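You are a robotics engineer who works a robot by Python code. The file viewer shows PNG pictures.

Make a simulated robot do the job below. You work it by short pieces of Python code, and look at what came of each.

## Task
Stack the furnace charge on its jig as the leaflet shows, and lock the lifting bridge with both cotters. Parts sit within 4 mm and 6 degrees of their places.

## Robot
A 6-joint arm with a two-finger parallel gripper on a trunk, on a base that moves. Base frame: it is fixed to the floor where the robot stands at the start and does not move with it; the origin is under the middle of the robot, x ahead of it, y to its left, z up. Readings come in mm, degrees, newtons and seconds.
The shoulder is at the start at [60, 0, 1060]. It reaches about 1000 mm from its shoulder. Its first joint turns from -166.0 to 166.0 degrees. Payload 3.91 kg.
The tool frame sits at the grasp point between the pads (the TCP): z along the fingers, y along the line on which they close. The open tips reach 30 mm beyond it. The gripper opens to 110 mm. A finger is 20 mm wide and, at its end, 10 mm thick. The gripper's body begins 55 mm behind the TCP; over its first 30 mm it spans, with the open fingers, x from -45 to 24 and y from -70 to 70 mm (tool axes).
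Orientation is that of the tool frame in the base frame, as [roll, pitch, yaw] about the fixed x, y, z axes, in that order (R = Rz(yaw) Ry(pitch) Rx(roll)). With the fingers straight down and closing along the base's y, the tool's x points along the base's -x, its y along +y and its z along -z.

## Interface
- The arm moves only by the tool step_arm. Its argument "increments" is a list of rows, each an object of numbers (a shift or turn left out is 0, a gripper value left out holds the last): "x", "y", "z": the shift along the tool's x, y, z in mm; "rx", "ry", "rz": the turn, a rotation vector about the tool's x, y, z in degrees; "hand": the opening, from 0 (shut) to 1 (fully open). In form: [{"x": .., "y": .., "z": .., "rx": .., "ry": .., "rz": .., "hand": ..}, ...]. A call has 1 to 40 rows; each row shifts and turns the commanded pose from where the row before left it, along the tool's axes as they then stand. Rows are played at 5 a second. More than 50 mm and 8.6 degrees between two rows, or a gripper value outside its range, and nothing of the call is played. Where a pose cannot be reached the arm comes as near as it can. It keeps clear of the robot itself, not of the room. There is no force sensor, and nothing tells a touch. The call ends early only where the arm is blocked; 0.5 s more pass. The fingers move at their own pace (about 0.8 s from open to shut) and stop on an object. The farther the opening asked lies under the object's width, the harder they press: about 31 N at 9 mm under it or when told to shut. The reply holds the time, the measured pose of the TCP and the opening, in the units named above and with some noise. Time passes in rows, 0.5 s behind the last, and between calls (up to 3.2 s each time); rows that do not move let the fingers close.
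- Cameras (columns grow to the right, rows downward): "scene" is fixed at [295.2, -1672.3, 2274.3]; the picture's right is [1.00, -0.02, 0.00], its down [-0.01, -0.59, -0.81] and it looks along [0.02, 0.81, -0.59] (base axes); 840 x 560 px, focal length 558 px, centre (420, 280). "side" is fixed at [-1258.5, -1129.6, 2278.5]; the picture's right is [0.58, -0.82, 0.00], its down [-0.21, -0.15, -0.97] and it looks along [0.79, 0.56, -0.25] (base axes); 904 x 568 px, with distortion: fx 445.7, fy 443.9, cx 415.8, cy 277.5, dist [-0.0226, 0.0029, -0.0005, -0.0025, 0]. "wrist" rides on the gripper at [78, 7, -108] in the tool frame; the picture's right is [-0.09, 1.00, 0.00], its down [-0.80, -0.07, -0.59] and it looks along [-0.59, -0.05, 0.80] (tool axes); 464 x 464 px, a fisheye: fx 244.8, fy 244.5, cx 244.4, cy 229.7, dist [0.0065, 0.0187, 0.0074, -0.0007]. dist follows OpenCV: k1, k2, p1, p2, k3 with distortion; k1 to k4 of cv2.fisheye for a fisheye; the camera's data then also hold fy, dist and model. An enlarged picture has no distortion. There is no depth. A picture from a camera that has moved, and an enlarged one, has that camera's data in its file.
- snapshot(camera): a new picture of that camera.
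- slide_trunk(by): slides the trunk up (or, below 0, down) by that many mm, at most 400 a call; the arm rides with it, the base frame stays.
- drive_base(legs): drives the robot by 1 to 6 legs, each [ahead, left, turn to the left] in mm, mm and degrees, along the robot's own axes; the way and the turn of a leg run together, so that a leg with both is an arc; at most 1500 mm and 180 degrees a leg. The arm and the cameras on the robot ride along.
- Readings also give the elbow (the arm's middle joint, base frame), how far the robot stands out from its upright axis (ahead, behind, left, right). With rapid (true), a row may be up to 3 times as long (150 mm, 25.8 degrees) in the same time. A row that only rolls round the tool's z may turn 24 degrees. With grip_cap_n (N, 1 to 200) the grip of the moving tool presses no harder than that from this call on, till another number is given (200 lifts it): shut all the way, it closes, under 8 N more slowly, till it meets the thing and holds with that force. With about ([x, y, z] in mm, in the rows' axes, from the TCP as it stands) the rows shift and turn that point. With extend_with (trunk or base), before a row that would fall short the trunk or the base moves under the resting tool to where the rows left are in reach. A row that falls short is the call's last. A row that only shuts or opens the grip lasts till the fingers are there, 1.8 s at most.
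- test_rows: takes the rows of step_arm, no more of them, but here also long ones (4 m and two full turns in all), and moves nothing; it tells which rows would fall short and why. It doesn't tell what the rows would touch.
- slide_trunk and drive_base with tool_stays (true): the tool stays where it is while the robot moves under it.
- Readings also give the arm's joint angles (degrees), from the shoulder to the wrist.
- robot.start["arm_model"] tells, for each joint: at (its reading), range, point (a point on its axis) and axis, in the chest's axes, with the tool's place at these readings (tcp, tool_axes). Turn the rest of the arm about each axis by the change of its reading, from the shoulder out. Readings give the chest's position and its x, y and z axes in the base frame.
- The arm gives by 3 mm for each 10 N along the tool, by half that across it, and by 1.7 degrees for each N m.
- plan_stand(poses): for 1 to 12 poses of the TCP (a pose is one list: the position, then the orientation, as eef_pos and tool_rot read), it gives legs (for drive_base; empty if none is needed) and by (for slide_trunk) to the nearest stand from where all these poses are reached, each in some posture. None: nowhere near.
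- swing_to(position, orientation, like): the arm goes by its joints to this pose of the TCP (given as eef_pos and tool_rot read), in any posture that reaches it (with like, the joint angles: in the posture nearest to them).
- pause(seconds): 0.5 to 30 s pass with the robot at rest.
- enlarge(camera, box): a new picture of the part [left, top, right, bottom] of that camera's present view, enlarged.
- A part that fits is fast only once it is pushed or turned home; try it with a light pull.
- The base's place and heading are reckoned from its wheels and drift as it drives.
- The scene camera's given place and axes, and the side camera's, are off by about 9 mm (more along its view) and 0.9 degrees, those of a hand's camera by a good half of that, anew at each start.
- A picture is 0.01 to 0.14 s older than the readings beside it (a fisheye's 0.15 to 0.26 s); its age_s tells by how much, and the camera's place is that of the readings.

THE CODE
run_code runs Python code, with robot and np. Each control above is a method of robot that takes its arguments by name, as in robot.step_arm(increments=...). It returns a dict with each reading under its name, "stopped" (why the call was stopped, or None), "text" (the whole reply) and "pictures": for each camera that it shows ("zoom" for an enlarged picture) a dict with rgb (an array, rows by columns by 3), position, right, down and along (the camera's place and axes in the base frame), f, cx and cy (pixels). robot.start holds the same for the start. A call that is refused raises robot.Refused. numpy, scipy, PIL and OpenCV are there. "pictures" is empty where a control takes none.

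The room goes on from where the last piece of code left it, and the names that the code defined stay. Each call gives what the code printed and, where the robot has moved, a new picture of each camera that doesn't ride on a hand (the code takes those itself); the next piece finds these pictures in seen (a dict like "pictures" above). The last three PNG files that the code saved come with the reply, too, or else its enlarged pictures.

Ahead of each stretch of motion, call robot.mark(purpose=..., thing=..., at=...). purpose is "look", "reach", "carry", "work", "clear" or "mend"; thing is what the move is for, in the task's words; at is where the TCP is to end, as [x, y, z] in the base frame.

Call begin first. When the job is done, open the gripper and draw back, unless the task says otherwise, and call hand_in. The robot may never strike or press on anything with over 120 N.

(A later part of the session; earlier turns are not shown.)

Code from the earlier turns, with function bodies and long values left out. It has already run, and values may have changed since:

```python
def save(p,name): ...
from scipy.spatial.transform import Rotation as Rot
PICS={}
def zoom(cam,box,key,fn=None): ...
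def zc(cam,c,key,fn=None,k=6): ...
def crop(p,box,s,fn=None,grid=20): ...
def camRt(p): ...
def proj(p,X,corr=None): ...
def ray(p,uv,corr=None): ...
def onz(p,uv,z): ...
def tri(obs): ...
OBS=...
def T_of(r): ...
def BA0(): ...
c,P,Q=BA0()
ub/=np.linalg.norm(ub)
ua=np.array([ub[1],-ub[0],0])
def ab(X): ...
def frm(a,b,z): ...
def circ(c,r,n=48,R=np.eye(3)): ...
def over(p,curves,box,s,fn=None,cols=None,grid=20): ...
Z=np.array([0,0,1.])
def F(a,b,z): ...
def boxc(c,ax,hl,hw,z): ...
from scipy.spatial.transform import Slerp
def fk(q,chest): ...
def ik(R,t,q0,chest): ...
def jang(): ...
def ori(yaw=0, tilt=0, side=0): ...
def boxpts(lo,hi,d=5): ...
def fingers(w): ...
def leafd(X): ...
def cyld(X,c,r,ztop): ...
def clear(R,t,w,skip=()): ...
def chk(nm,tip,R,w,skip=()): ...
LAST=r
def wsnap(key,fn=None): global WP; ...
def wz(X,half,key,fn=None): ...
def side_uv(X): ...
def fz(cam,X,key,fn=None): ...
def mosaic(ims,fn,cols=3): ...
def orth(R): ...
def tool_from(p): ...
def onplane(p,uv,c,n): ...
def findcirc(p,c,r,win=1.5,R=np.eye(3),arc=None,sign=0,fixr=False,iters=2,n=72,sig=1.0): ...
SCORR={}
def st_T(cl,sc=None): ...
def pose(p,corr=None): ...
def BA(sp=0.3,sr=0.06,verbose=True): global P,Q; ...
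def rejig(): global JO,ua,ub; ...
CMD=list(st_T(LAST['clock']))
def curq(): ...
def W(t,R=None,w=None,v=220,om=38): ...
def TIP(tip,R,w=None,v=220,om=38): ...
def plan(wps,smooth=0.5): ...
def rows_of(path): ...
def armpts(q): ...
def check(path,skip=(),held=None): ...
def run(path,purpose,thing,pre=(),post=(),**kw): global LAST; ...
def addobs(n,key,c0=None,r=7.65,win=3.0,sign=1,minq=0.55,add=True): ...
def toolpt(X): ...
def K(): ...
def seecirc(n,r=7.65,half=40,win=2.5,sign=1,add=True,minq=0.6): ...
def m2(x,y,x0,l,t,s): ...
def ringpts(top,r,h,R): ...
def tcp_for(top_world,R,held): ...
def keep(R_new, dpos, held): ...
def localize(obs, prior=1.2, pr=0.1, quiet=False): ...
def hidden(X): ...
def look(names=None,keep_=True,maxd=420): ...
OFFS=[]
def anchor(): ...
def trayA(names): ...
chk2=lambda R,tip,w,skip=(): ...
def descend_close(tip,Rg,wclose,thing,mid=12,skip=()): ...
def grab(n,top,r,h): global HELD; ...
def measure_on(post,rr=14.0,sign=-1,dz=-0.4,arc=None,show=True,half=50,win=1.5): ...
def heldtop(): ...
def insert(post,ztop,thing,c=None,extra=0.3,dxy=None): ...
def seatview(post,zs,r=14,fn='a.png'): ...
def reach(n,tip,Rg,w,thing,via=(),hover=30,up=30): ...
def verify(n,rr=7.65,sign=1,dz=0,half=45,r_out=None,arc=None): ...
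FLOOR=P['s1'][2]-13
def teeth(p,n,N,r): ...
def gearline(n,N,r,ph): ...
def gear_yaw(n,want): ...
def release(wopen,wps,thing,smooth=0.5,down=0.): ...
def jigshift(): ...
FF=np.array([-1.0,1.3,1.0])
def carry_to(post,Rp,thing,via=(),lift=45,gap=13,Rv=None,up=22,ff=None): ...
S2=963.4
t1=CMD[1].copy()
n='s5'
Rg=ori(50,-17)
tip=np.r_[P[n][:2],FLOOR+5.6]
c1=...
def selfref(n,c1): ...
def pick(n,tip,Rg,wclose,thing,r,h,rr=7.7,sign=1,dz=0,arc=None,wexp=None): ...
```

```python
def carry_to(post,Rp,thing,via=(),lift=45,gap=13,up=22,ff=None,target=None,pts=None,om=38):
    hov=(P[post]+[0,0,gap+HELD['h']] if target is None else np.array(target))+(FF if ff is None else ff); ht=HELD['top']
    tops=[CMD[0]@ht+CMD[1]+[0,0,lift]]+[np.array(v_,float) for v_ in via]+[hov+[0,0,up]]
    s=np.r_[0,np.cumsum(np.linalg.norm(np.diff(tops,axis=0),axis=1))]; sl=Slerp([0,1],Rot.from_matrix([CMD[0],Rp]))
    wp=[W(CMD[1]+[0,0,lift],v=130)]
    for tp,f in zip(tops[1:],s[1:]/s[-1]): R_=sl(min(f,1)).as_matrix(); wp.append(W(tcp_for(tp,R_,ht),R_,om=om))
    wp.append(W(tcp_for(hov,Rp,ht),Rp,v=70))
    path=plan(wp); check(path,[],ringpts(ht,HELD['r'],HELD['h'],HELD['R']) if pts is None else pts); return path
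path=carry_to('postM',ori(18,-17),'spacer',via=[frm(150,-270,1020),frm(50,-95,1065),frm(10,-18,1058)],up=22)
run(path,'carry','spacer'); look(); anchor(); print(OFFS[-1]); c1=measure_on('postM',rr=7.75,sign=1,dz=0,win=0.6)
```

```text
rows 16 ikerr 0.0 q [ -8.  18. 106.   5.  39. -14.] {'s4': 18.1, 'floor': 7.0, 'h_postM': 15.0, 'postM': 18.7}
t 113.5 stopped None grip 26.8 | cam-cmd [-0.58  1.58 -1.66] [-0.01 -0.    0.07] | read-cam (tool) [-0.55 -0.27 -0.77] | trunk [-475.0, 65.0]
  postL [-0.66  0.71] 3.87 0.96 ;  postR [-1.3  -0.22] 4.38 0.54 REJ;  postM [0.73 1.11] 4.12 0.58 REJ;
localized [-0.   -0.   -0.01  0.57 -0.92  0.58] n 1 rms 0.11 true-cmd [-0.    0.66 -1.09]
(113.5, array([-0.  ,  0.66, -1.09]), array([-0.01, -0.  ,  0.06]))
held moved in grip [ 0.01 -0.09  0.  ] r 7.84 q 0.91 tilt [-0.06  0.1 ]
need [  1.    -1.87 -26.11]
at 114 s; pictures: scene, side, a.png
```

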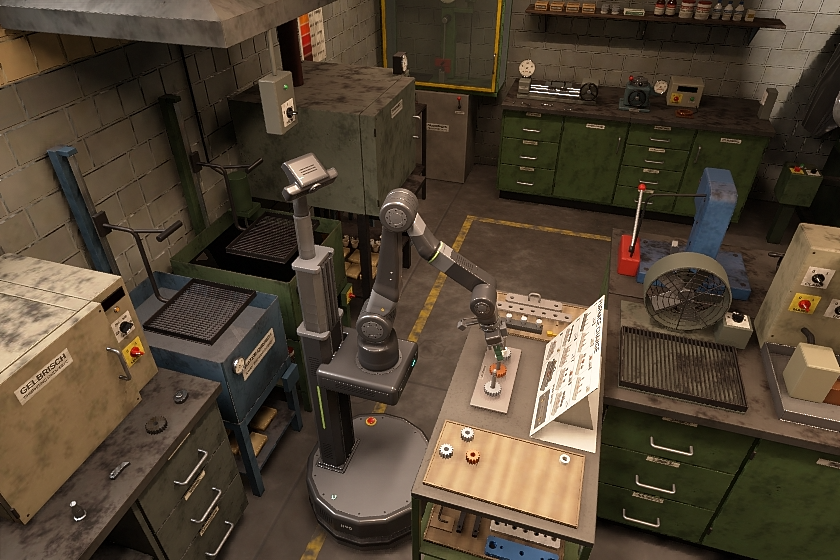

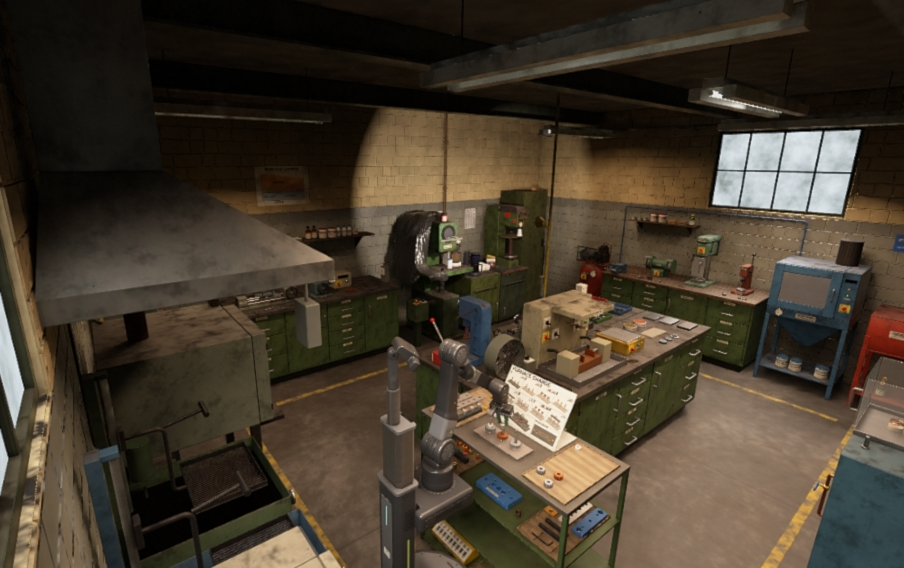

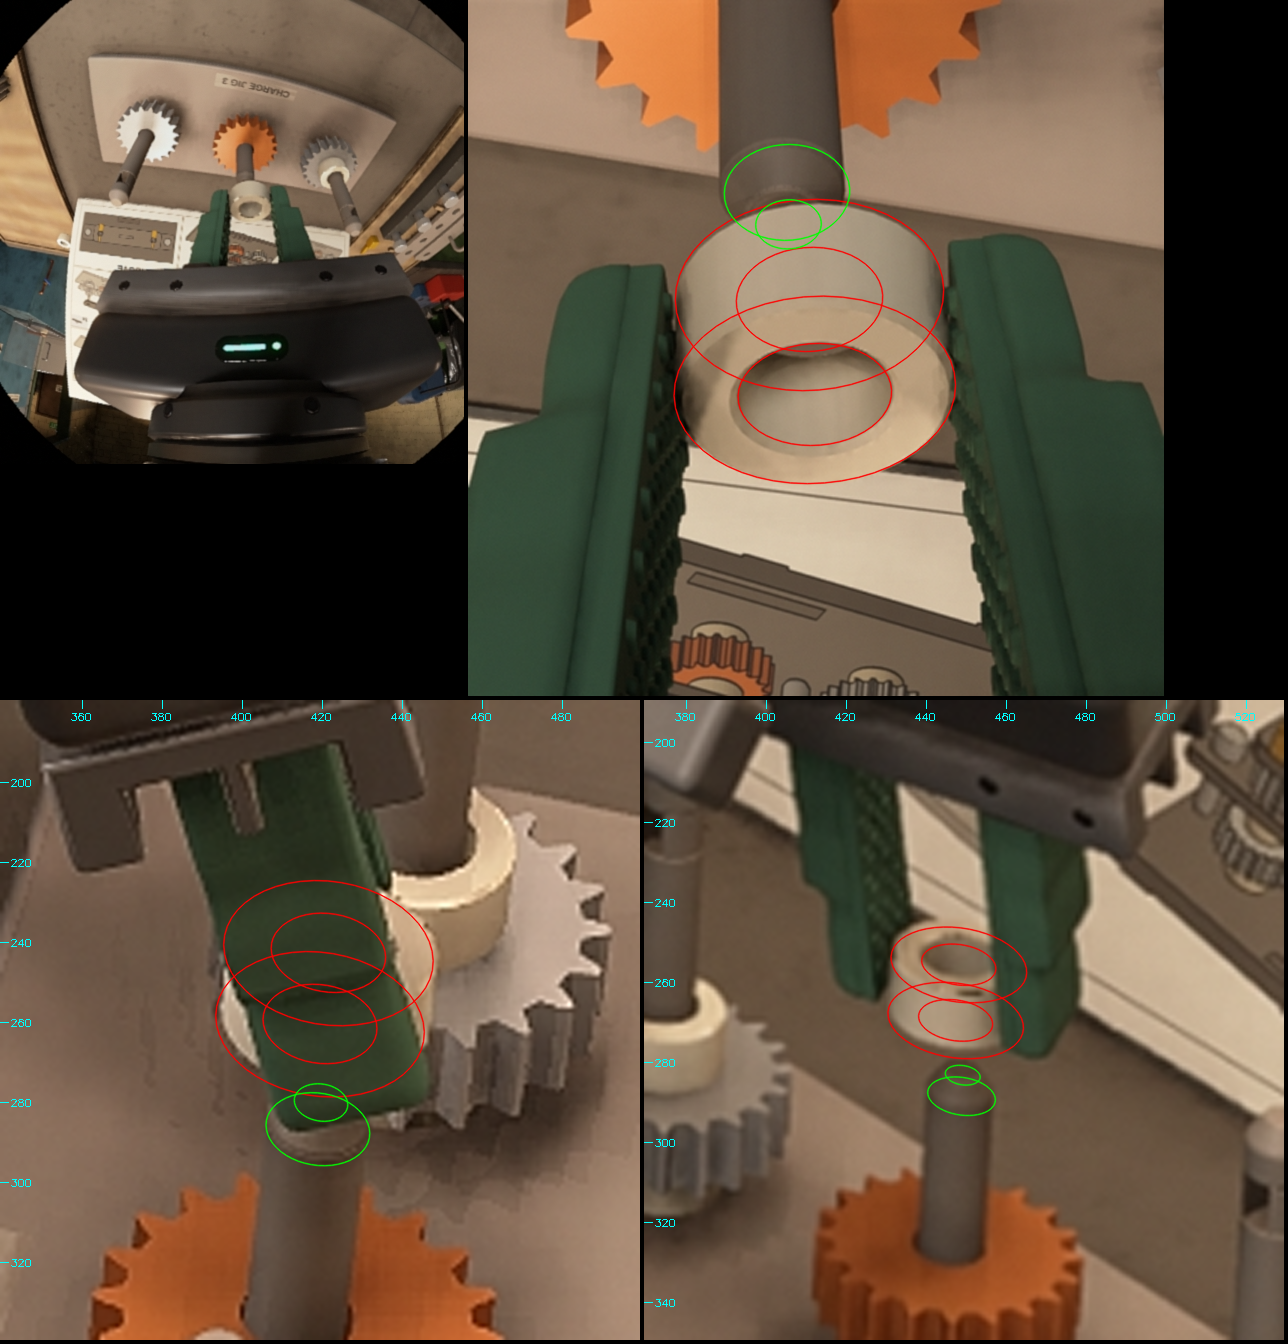

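```python
insert('postM',S2,'spacer',c=c1,extra=1.0,dxy=(0.6,-2.4)); localize([]); anchor(); print(OFFS[-1],heldtop()); seatview('postM',[S2-12.4,S2],14)
```

```text
shift [ 0.6 -2.4  0. ] gap 12.9 dz -55.3
rows 8 ikerr 0.0 q [ -8.  25. 109.   6.  29. -16.] {'postM': 6.0, 'postR': 17.3, 'stackM': 1.6}
t 115.4 stopped None grip 26.8 | cam-cmd [-0.99  0.48  0.14] [ 0.06 -0.12  0.1 ] | read-cam (tool) [-1.61  0.18 -0.42] | trunk [-475.0, 65.0]
localized [0.   0.   0.   0.71 0.08 0.44] n 0 rms 0 true-cmd [-0.28  0.56  0.58]
(115.4, array([-0.28,  0.56,  0.58]), array([ 0.06, -0.12,  0.1 ])) [ 587.66 -364.67  963.  ]
at 115 s; pictures: scene, side, a.png
```

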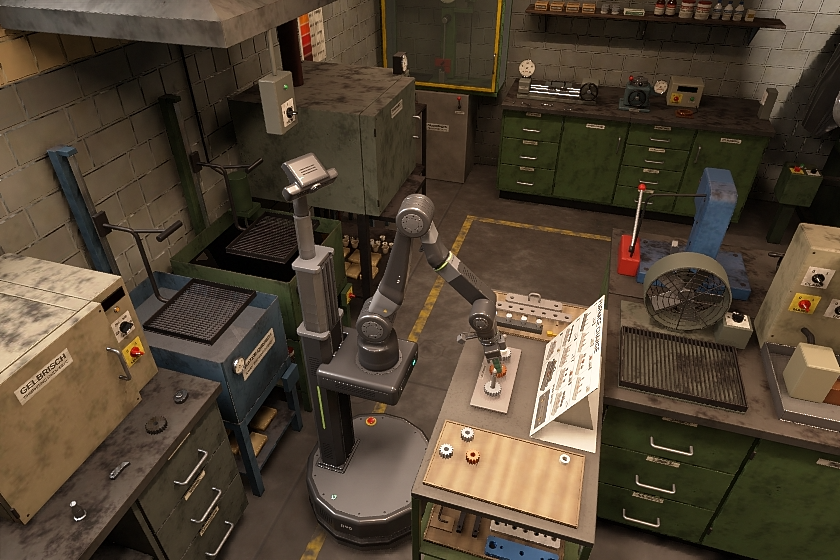

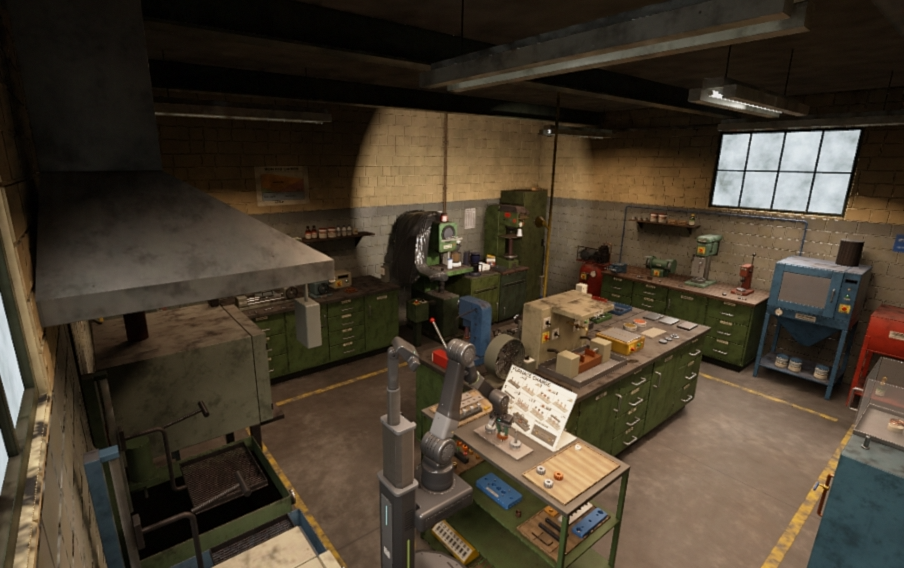

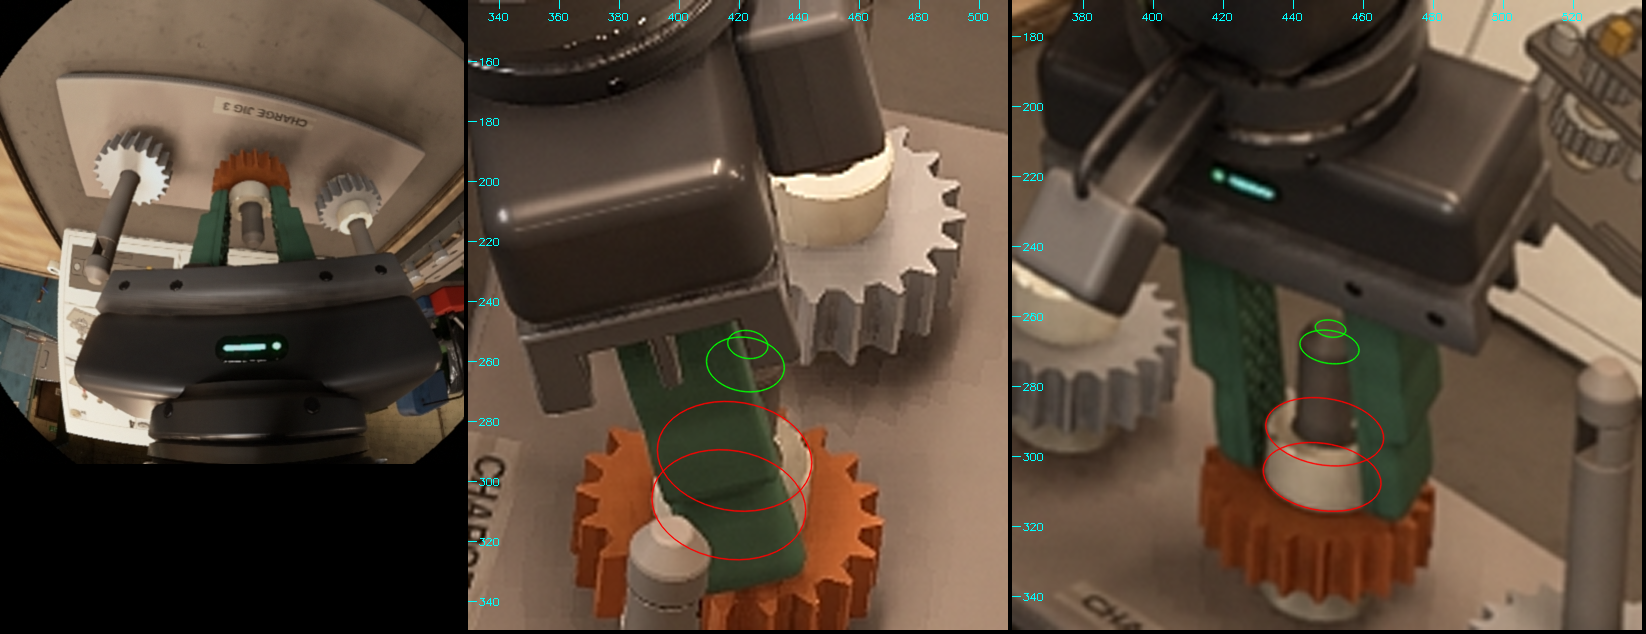

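```python
t1=CMD[1].copy()
release(41,[W(t1+[0,0,85],v=190),W(t1-15*ub+10*ua+[0,0,102])],'spacer')
localize([],quiet=True); anchor()
print(ab(P['leafTL']),ab(P['leafBR']))
n='s4'; trayA([n]); Rg=ori(58,-20); tip=np.r_[P[n][:2],FLOOR+6.0]
via=[TIP(frm(70,-130,1055),ori(35,-18)),TIP(frm(170,-268,1015),ori(55,-20))]
path=plan(via+[TIP(tip+[0,0,55],Rg,41),TIP(tip+[0,0,30],Rg,v=90)]); check(path); chk2(Rg,tip,41,['s4'])
a=fz('scene',frm(200,-230,1030),'t1'); b=fz('side',frm(200,-230,1030),'t2')
cs=[[frm(136,-211,904),frm(288.5,-211,1168.5),frm(288.5,211,1168.5)],[frm(136,-211,904),frm(320,-211,904)]]
mosaic([over(a,cs,(0,0,840,560),1),over(b,cs,(0,0,904,571),1)],'a.png',2)
```

```text
rows 6 ikerr 0.0 q [ -5.  15. 101.   5.  48. -16.] {'postM': 13.3, 'postR': 22.1, 'stackM': 8.7}
t 117.7 stopped None grip 41.1 | cam-cmd [ 2.82 -2.07 -0.  ] [ 0.04 -0.09  0.01] | read-cam (tool) [-0.   -0.64  0.27] | trunk [-475.0, 65.0]
[ 288.75  210.38 1168.52] [ 139.51 -210.79  908.33]
s4 w117.7_scs4 d [ 0.04 -0.11  0.  ] r 7.66 q 0.89 ok
rows 13 ikerr 0.0 q [ 23.  64.  35.  20.  79. -85.] {'s4': 21.3}
rows 1 ikerr 0.0 q [ 23.  66.  36.  20.  76. -86.] {'floor': 1.8}
at 118 s; pictures: scene, side, a.png
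```

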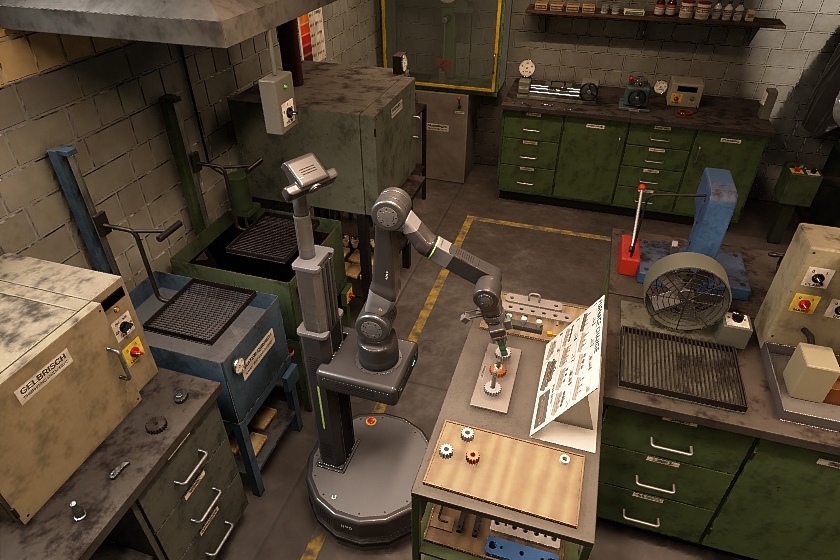

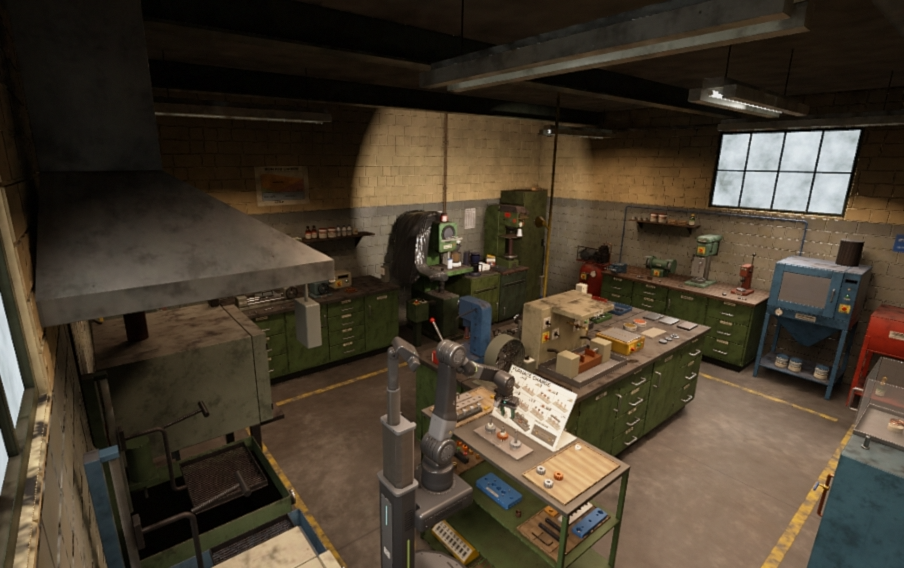

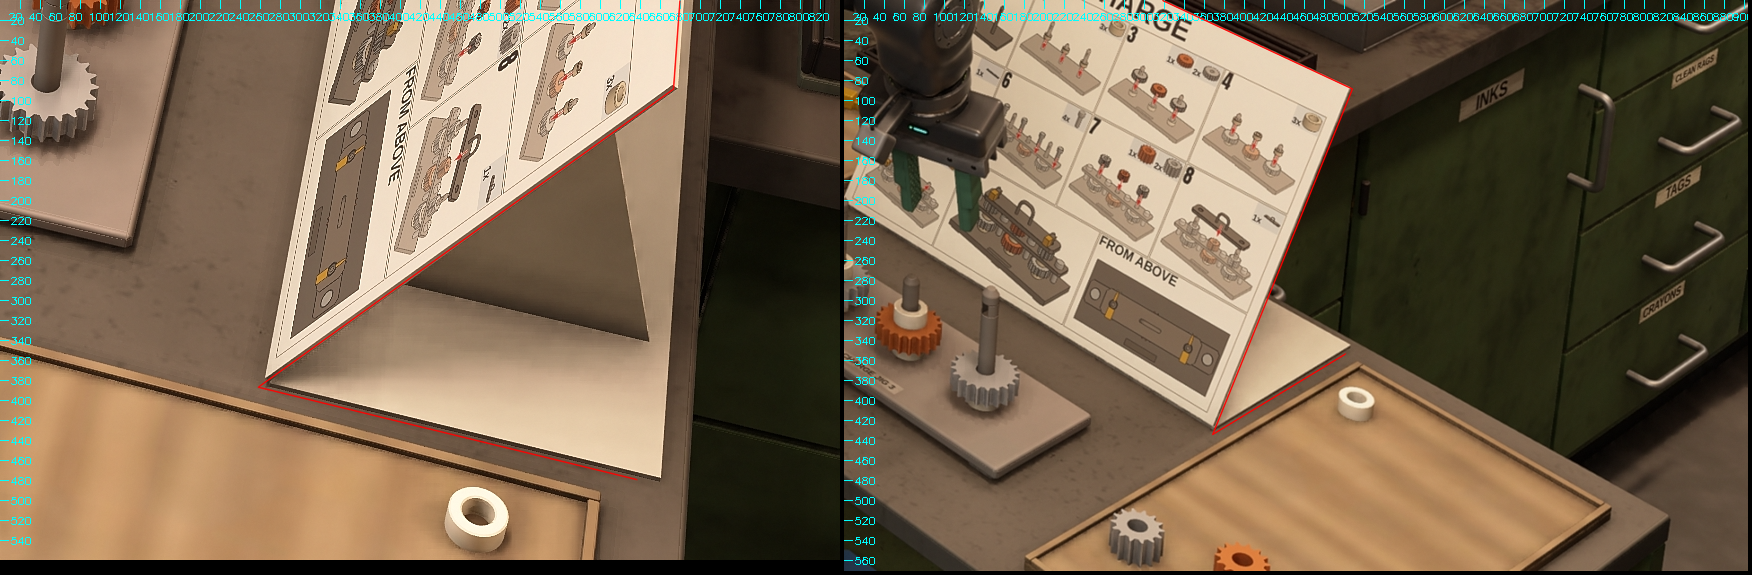

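```python
if reach(n,tip,Rg,41,'spacer',via=via,hover=30,up=25): c1=verify(n,rr=7.75); selfref(n,c1)
```

```text
rows 13 ikerr 0.0 q [ 23.  64.  35.  20.  79. -85.] {'s4': 21.3}
t 121.2 stopped None grip 41.1 | cam-cmd [-1.03 -0.94  0.22] [-0.04 -0.29 -0.13] | read-cam (tool) [-1.63 -0.13  1.48] | trunk [-475.0, 65.0]

localized [ 0.    0.    0.    0.83  0.59 -0.41] n 0 rms 0 true-cmd [-0.2  -0.35 -0.2 ]
offs (array([-0.2 , -0.35, -0.2 ]), array([-0.04, -0.29, -0.13]))
s4 off by [1.98 1.09 0.  ] r 7.75 q 1.0
localized [-0.01  0.01  0.   -0.31  0.15 -1.41] n 1 rms 0.16 true-cmd [-1.34 -0.8  -1.19]
at 121 s; pictures: scene, side, a.png
```

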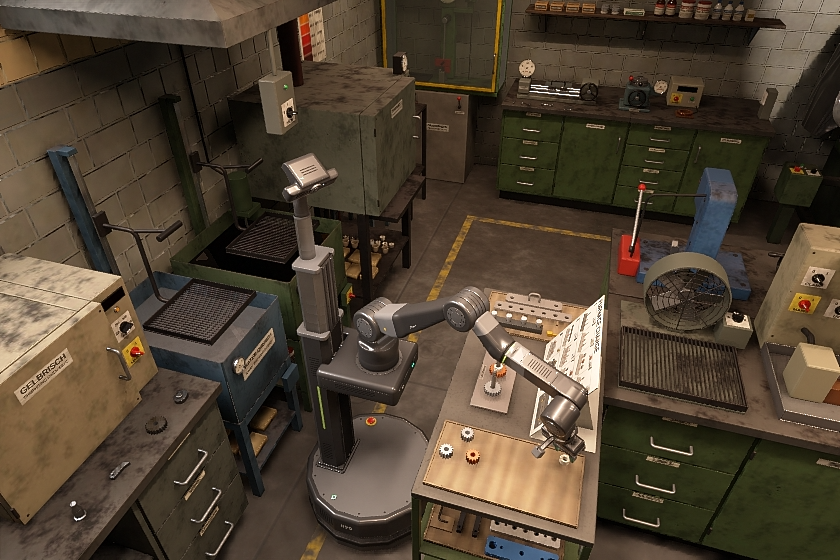

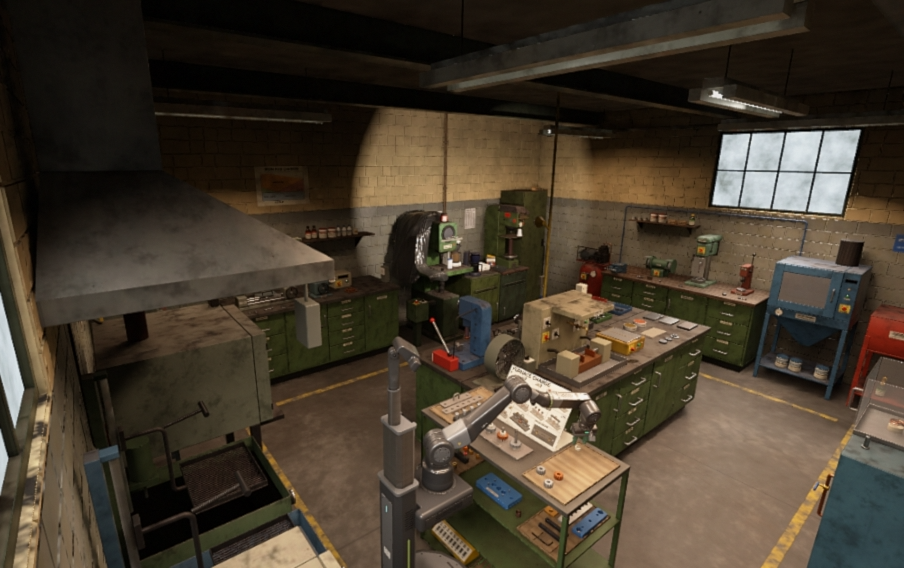

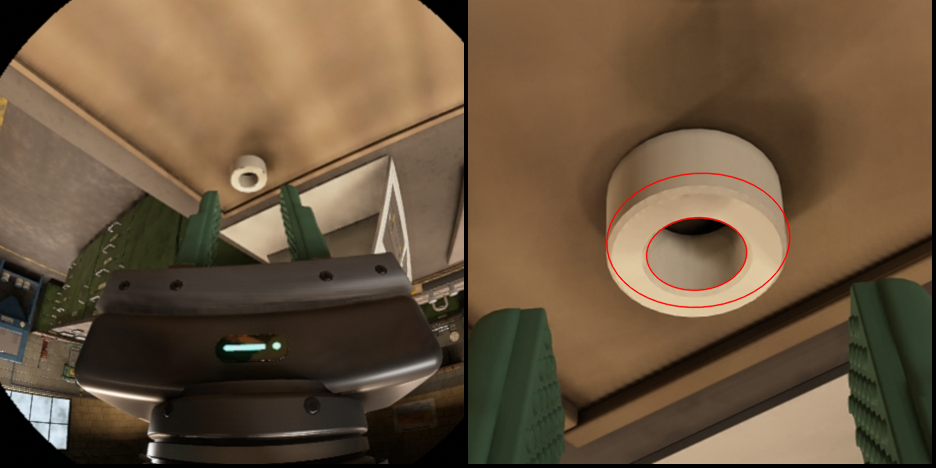

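```python
if pick(n,tip,Rg,19,'spacer',14,13.2,rr=7.75,wexp=26.5):
    path=carry_to('postR',ori(12,-20),'spacer',via=[frm(165,-262,1005),frm(60,-150,1062)],up=22,ff=np.array([-0.5,0.5,1.0]),lift=40)
    chk2(ori(12,-20),np.r_[P['postR'][:2],956],41)
    run(path,'carry','spacer'); look(); anchor(); print(OFFS[-1]); c1=measure_on('postR',rr=7.75,sign=1,dz=0,win=0.6); wz(P['postR']-14*Z,38,'slotR_a')
```

```text
rows 4 ikerr 0.0 q [ 23.  66.  36.  20.  76. -86.] {'floor': 1.8}
t 123.0 stopped None grip 27.0 | cam-cmd [-0.74  0.75  2.72] [ 0.01 -0.19 -0.24] | read-cam (tool) [ 0.3  -0.02 -0.51] | trunk [-475.0, 65.0]

localized [ 0.    0.    0.   -0.17 -0.15  0.19] n 0 rms 0 true-cmd [-0.91  0.6   2.9 ]
offs (array([-0.27,  0.18,  0.87]), array([ 0.01, -0.19, -0.24]))
s4 off by [-1.36 -0.87  0.  ] r 7.56 q 1.0
held [-0.63 -0.04 23.69]
rows 14 ikerr 0.0 q [  5.  15. 103.   9.  43. -23.] {'floor': 8.0, 'h_postR': 15.3, 'postR': 19.6}
rows 1 ikerr 0.0 q [  6.  25. 108.  13.  28. -28.] {'postR': 13.5, 'stackR': 2.6}
t 126.7 stopped None grip 27.0 | cam-cmd [ 0.62  0.23 -1.73] [-0.22 -0.26  0.05] | read-cam (tool) [-0.57  2.31 -0.55] | trunk [-475.0, 65.0]
  postL [ 1.15 -0.47] 3.86 0.75 ;  postR [ 0.47 -0.42] 3.62 0.88 ;  postM [ 0.67 -0.76] 4.22 0.9 ;  pinionA [ 0.65 -0.13] 7.51 0.75 ;  pinionO [0.65 0.57] 7.61 0.99 ;
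localized [-0.06  0.04  0.04 -0.52  1.7   0.7 ] n 5 rms 0.46 true-cmd [ 0.1   1.93 -1.03]
(126.7, array([ 0.1 ,  1.93, -1.03]), array([-0.29, -0.22,  0.09]))
held moved in grip [-0.05 -0.04  0.  ] r 7.6 q 0.93 tilt [-0.16 -0.09]
need [  0.36  -2.3  -26.21]
at 127 s; pictures: scene, side, b.png, a.png
```

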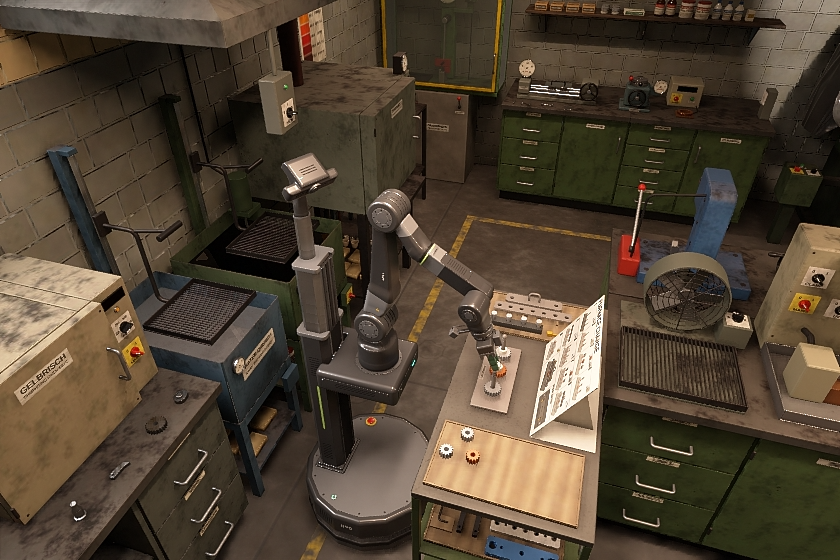

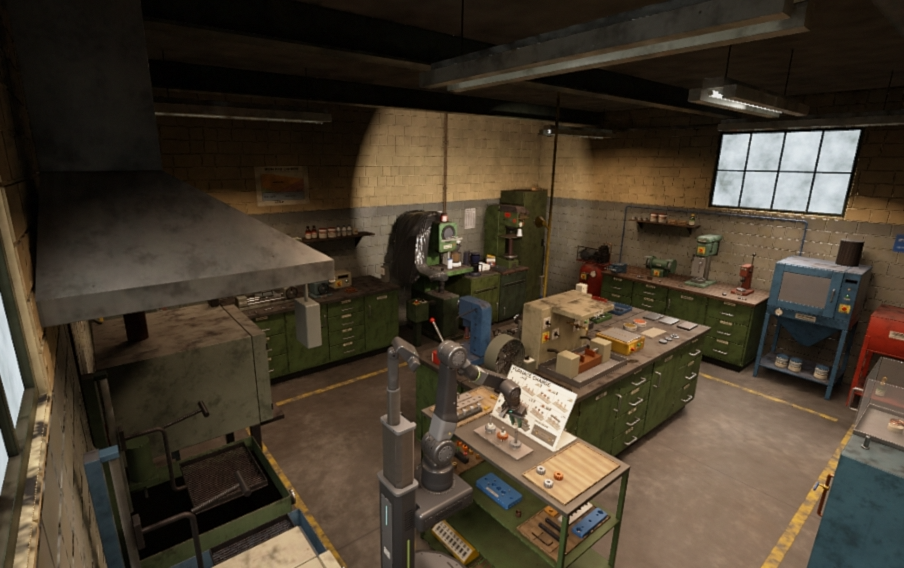

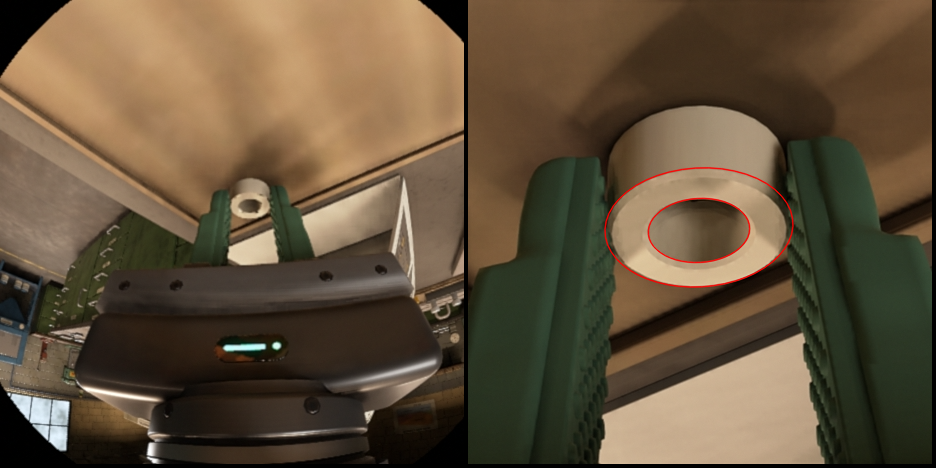

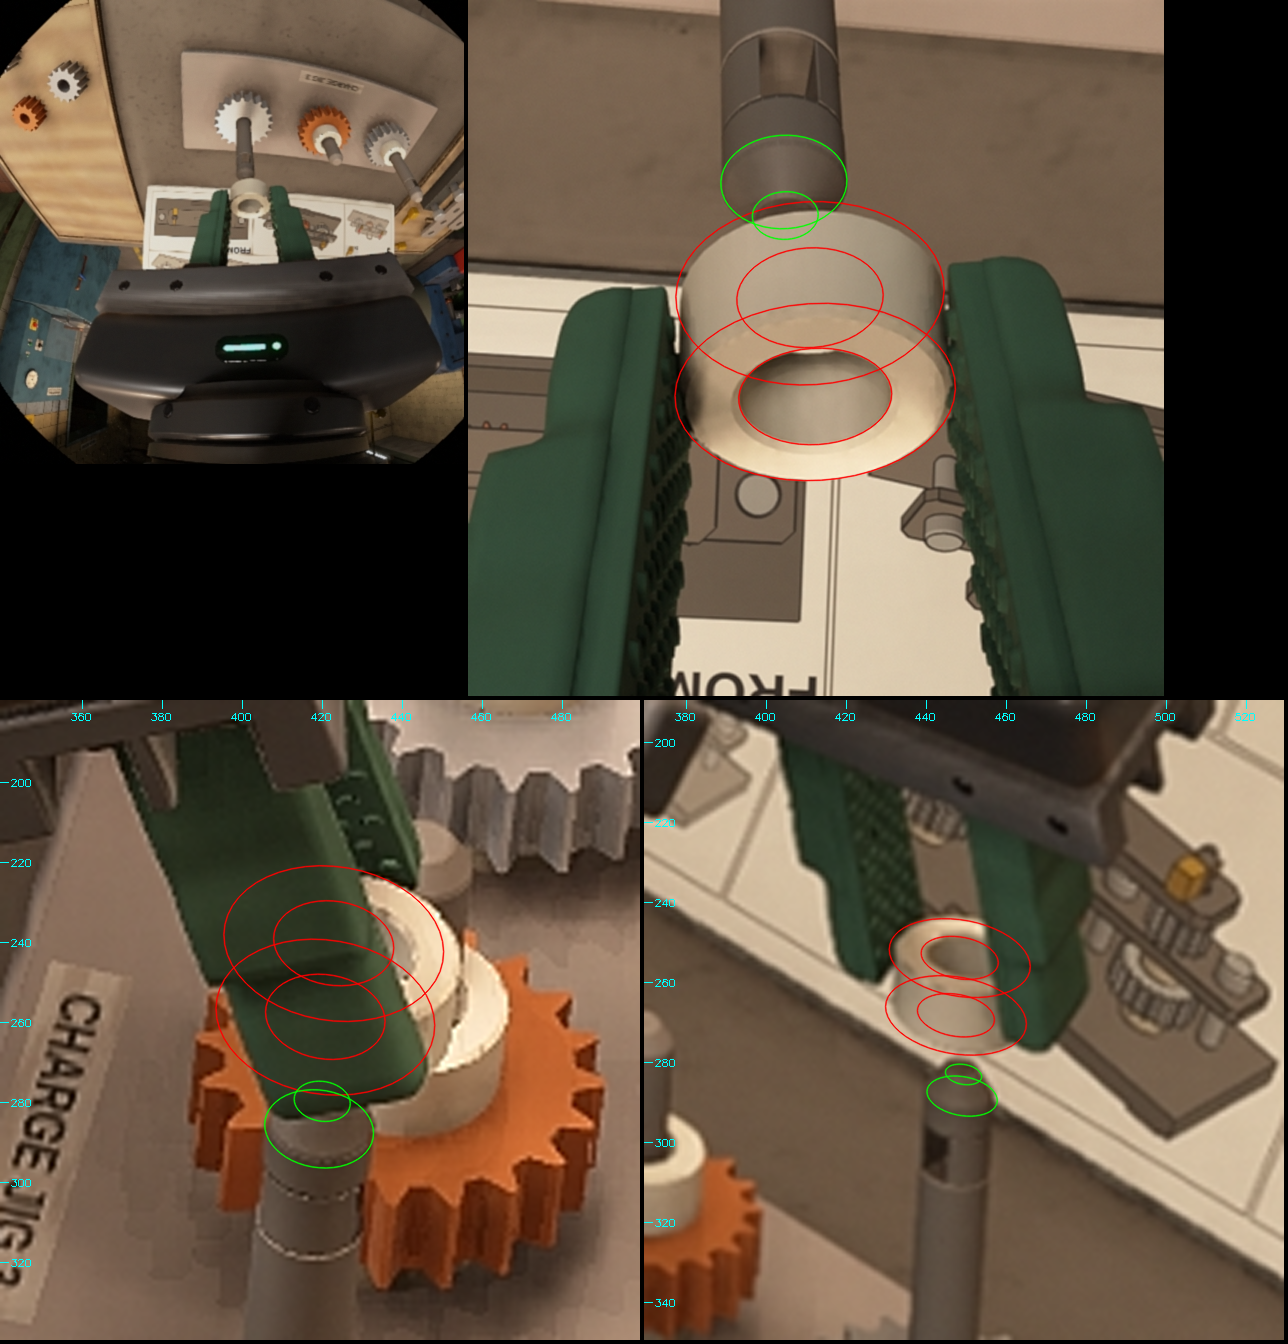

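```python
cc=pose(WP)[1]; c2=cc+(c1-cc)*1.019; print(c2-c1,'need',P['postR']-c2)
cs=[circ(c2,14),circ(c2,7.75),circ(c2-12.4*Z,14),circ(P['postR'],3.6),circ(P['postR']-5*Z,7)]; cols=[(255,0,0)]*3+[(0,255,0)]*2
mosaic([over(PICS[K()+'_h'],cs,(100,100,364,364),2.5,cols=cols,grid=0),over(PICS[K()+'_sc'],cs,(370,200,480,310),6,cols=cols),over(PICS[K()+'_sd'],cs,(410,220,490,310),7,cols=cols)],'a.png',3)
```

```text
[ 2.39 -0.34 -1.94] need [ -2.02  -1.95 -24.27]
at 127 s; pictures: a.png
```

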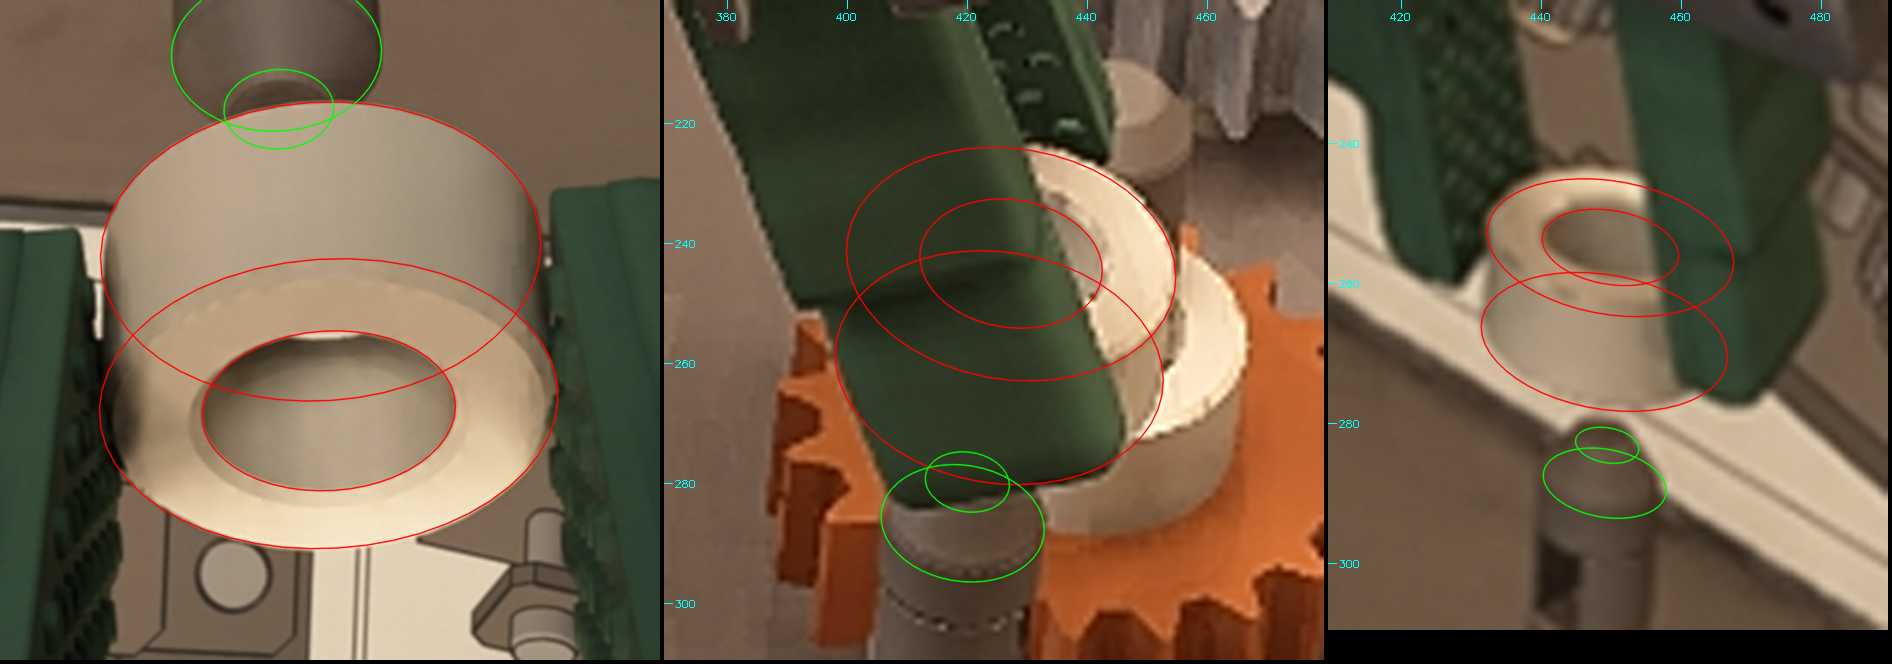

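```python
HELD['top']=toolpt(c2); print(HELD['top'])
insert('postR',S2,'spacer',c=c2,extra=1.0,dxy=(-2.3,-1.95)); localize([]); anchor(); print(OFFS[-1],heldtop()); seatview('postR',[S2-12.4,S2],14)
```

```text
[-2.18 -0.15 26.33]
shift [-2.3  -1.95  0.  ] gap 11.1 dz -87.3
rows 10 ikerr 0.0 q [  6.  25. 109.  13.  28. -28.] {'postR': 6.3, 'stackR': 4.7}
t 129.0 stopped None grip 27.0 | cam-cmd [ 0.54 -0.02  1.49] [-0.2  -0.24  0.22] | read-cam (tool) [-0.04  0.68 -1.23] | trunk [-475.0, 65.0]
localized [ 0.    0.    0.   -0.16  0.36  0.58] n 0 rms 0 true-cmd [0.38 0.34 2.07]
(129.0, array([0.38, 0.34, 2.07]), array([-0.2 , -0.24,  0.22])) [ 561.23 -445.22  964.47]
at 129 s; pictures: scene, side, a.png
```

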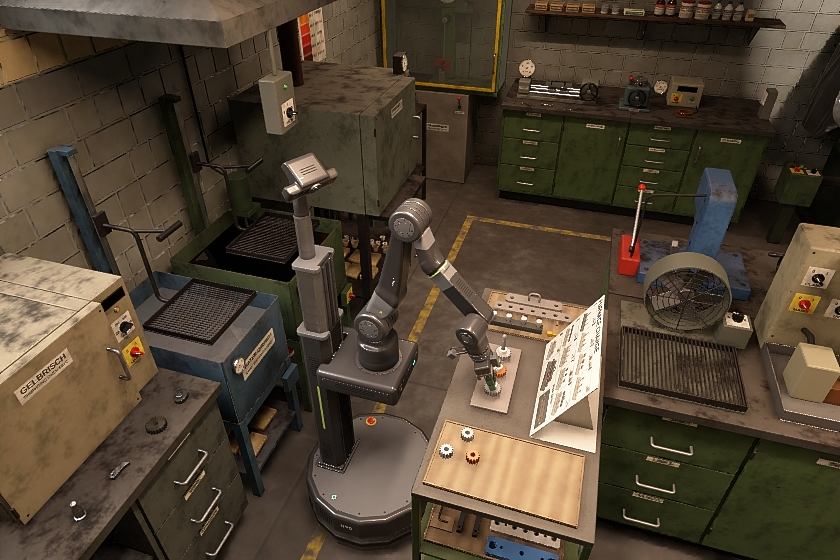

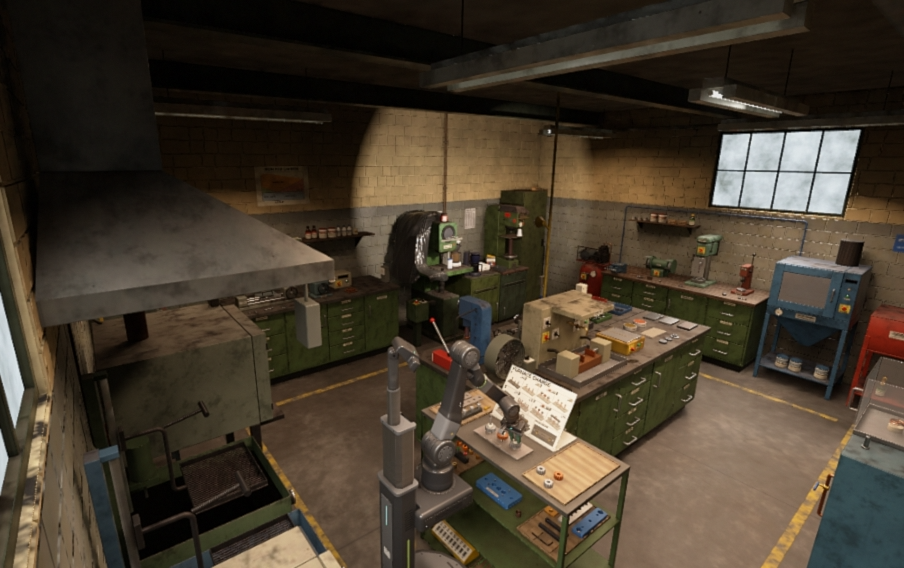

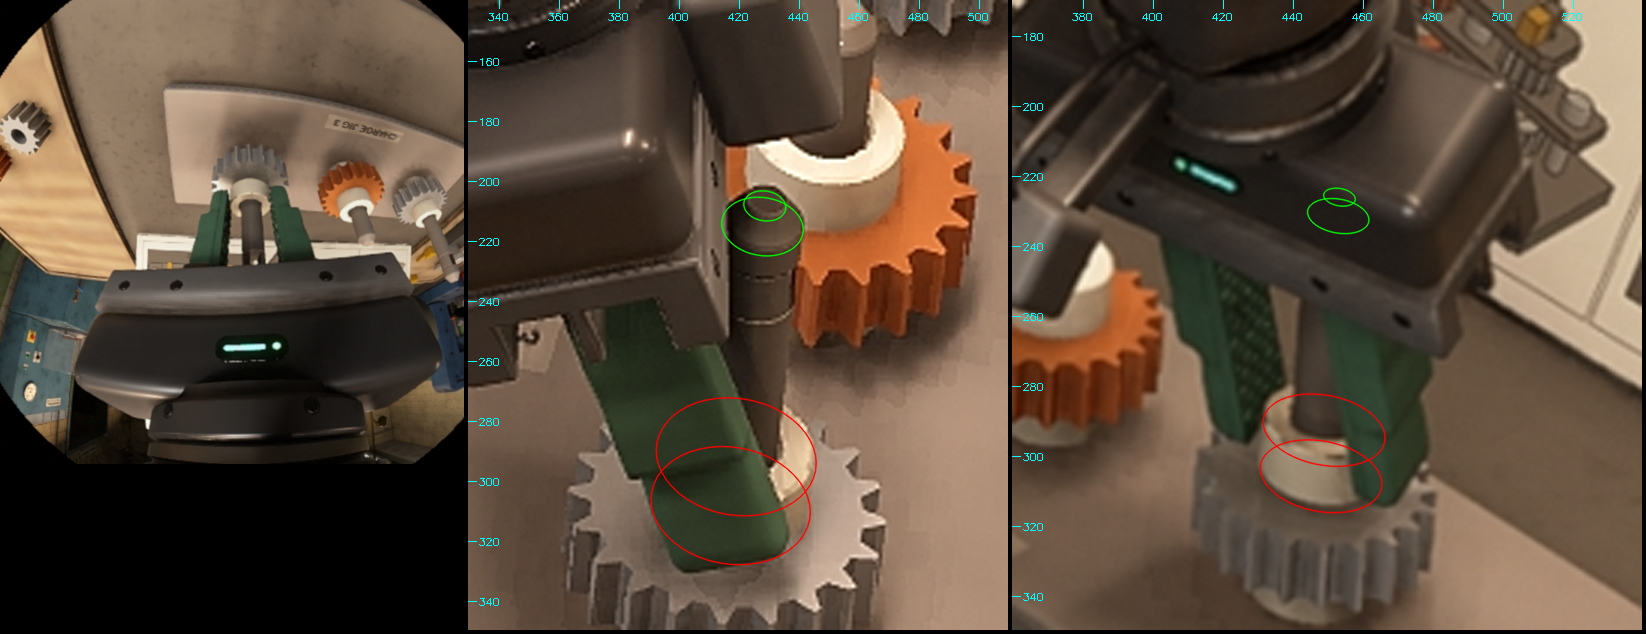

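```python
t1=CMD[1].copy()
release(42,[W(t1+[0,0,85],v=190),W(t1+15*ub+[0,0,103])],'spacer',down=1.6)
look(); anchor()
for k_ in 'LMR': P['stack'+k_][2]=964.2
a=fz('scene',P['postM']-30*Z,'t1'); b=fz('side',P['postM']-30*Z,'t2')
cs=[circ(np.r_[P[m][:2],z],14) for m in['postL','postM','postR'] for z in(S2,S2-12.4)]
mosaic([over(a,cs,(300,100,560,480),2.2),over(b,cs,(310,150,600,420),3)],'a.png',2)
p=fz('scene',P['h4'],'scB2')
for m in['h1','h2','h3','h4','h5','h6','h7','b1','b2']: addobs(m,'scB2',r=7.8,add=False,win=1.5)
axb=P['h7']-P['h1']; axb[2]=0; axb/=np.linalg.norm(axb); print('bar yaw',np.degrees(np.arctan2(axb[1],axb[0]))-jang())
axr=P['b2']-P['b1']; axr[2]=0; axr/=np.linalg.norm(axr); BC=(P['b1']+P['b2'])/2; nb=np.array([-axb[1],axb[0],0]); print('bridge yaw',np.degrees(np.arctan2(axr[1],axr[0]))-jang(),(BC-P['h4'])@nb,(BC-P['h4'])@axb)
zb=P['h4'][2]; zr=BC[2]; print(zb,zr)
cs=[boxc(P['h4'],axb,145,22,zb),boxc(P['h4'],axb,145,22,zb-8),boxc(BC,axr,106,23,zr),boxc(BC,axr,106,23,zr-10)]
over(p,cs,(170,150,680,360),3.4,'b.png')
```

```text
rows 6 ikerr 0.0 q [  3.  13. 102.   7.  45. -19.] {'postR': 13.2, 'stackR': 11.7}
t 131.2 stopped None grip 41.7 | cam-cmd [-1.28 -2.17 -1.6 ] [-0.19 -0.23  0.06] | read-cam (tool) [-0.77  0.26 -0.87] | trunk [-475.0, 65.0]
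  postL [2.08 1.14] 3.81 0.86 ;  postR [1.27 0.9 ] 3.57 0.8 ;  postM [1.51 0.75] 4.23 0.77 ;  pinionA [1.32 1.  ] 7.54 0.74 ;  pinionO [1.16 1.7 ] 7.44 0.63 REJ;
localized [-0.05  0.05  0.05 -1.05 -0.66  0.5 ] n 4 rms 0.46 true-cmd [-2.32 -2.83 -1.1 ]
h1 scB2 d [ 0.03 -0.12  0.  ] r 7.86 q 0.64 ok
h2 scB2 d [ 0.07 -0.12  0.  ] r 7.75 q 0.74 ok
h3 scB2 d [ 0.11 -0.09  0.  ] r 7.78 q 0.71 ok
h4 scB2 d [ 0.15 -0.16  0.  ] r 7.76 q 0.73 ok
h5 scB2 d [0.1  0.33 0.  ] r 7.82 q 0.7 ok
h6 scB2 d [0.02 0.21 0.  ] r 7.8 q 0.64 ok
h7 scB2 d [ 0.02 -0.12  0.  ] r 7.79 q 0.61 ok
b1 scB2 d [0.02 0.57 0.  ] r 7.7 q 0.52 REJ
b2 scB2 d [-0.01  0.2   0.  ] r 7.85 q 0.57 ok
bar yaw -0.328020990150538
bridge yaw -0.2499583883982126 57.23017018489608 -3.7298551415238737
927.2108603957922 928.72213543477
at 131 s; pictures: scene, side, a.png, b.png
```

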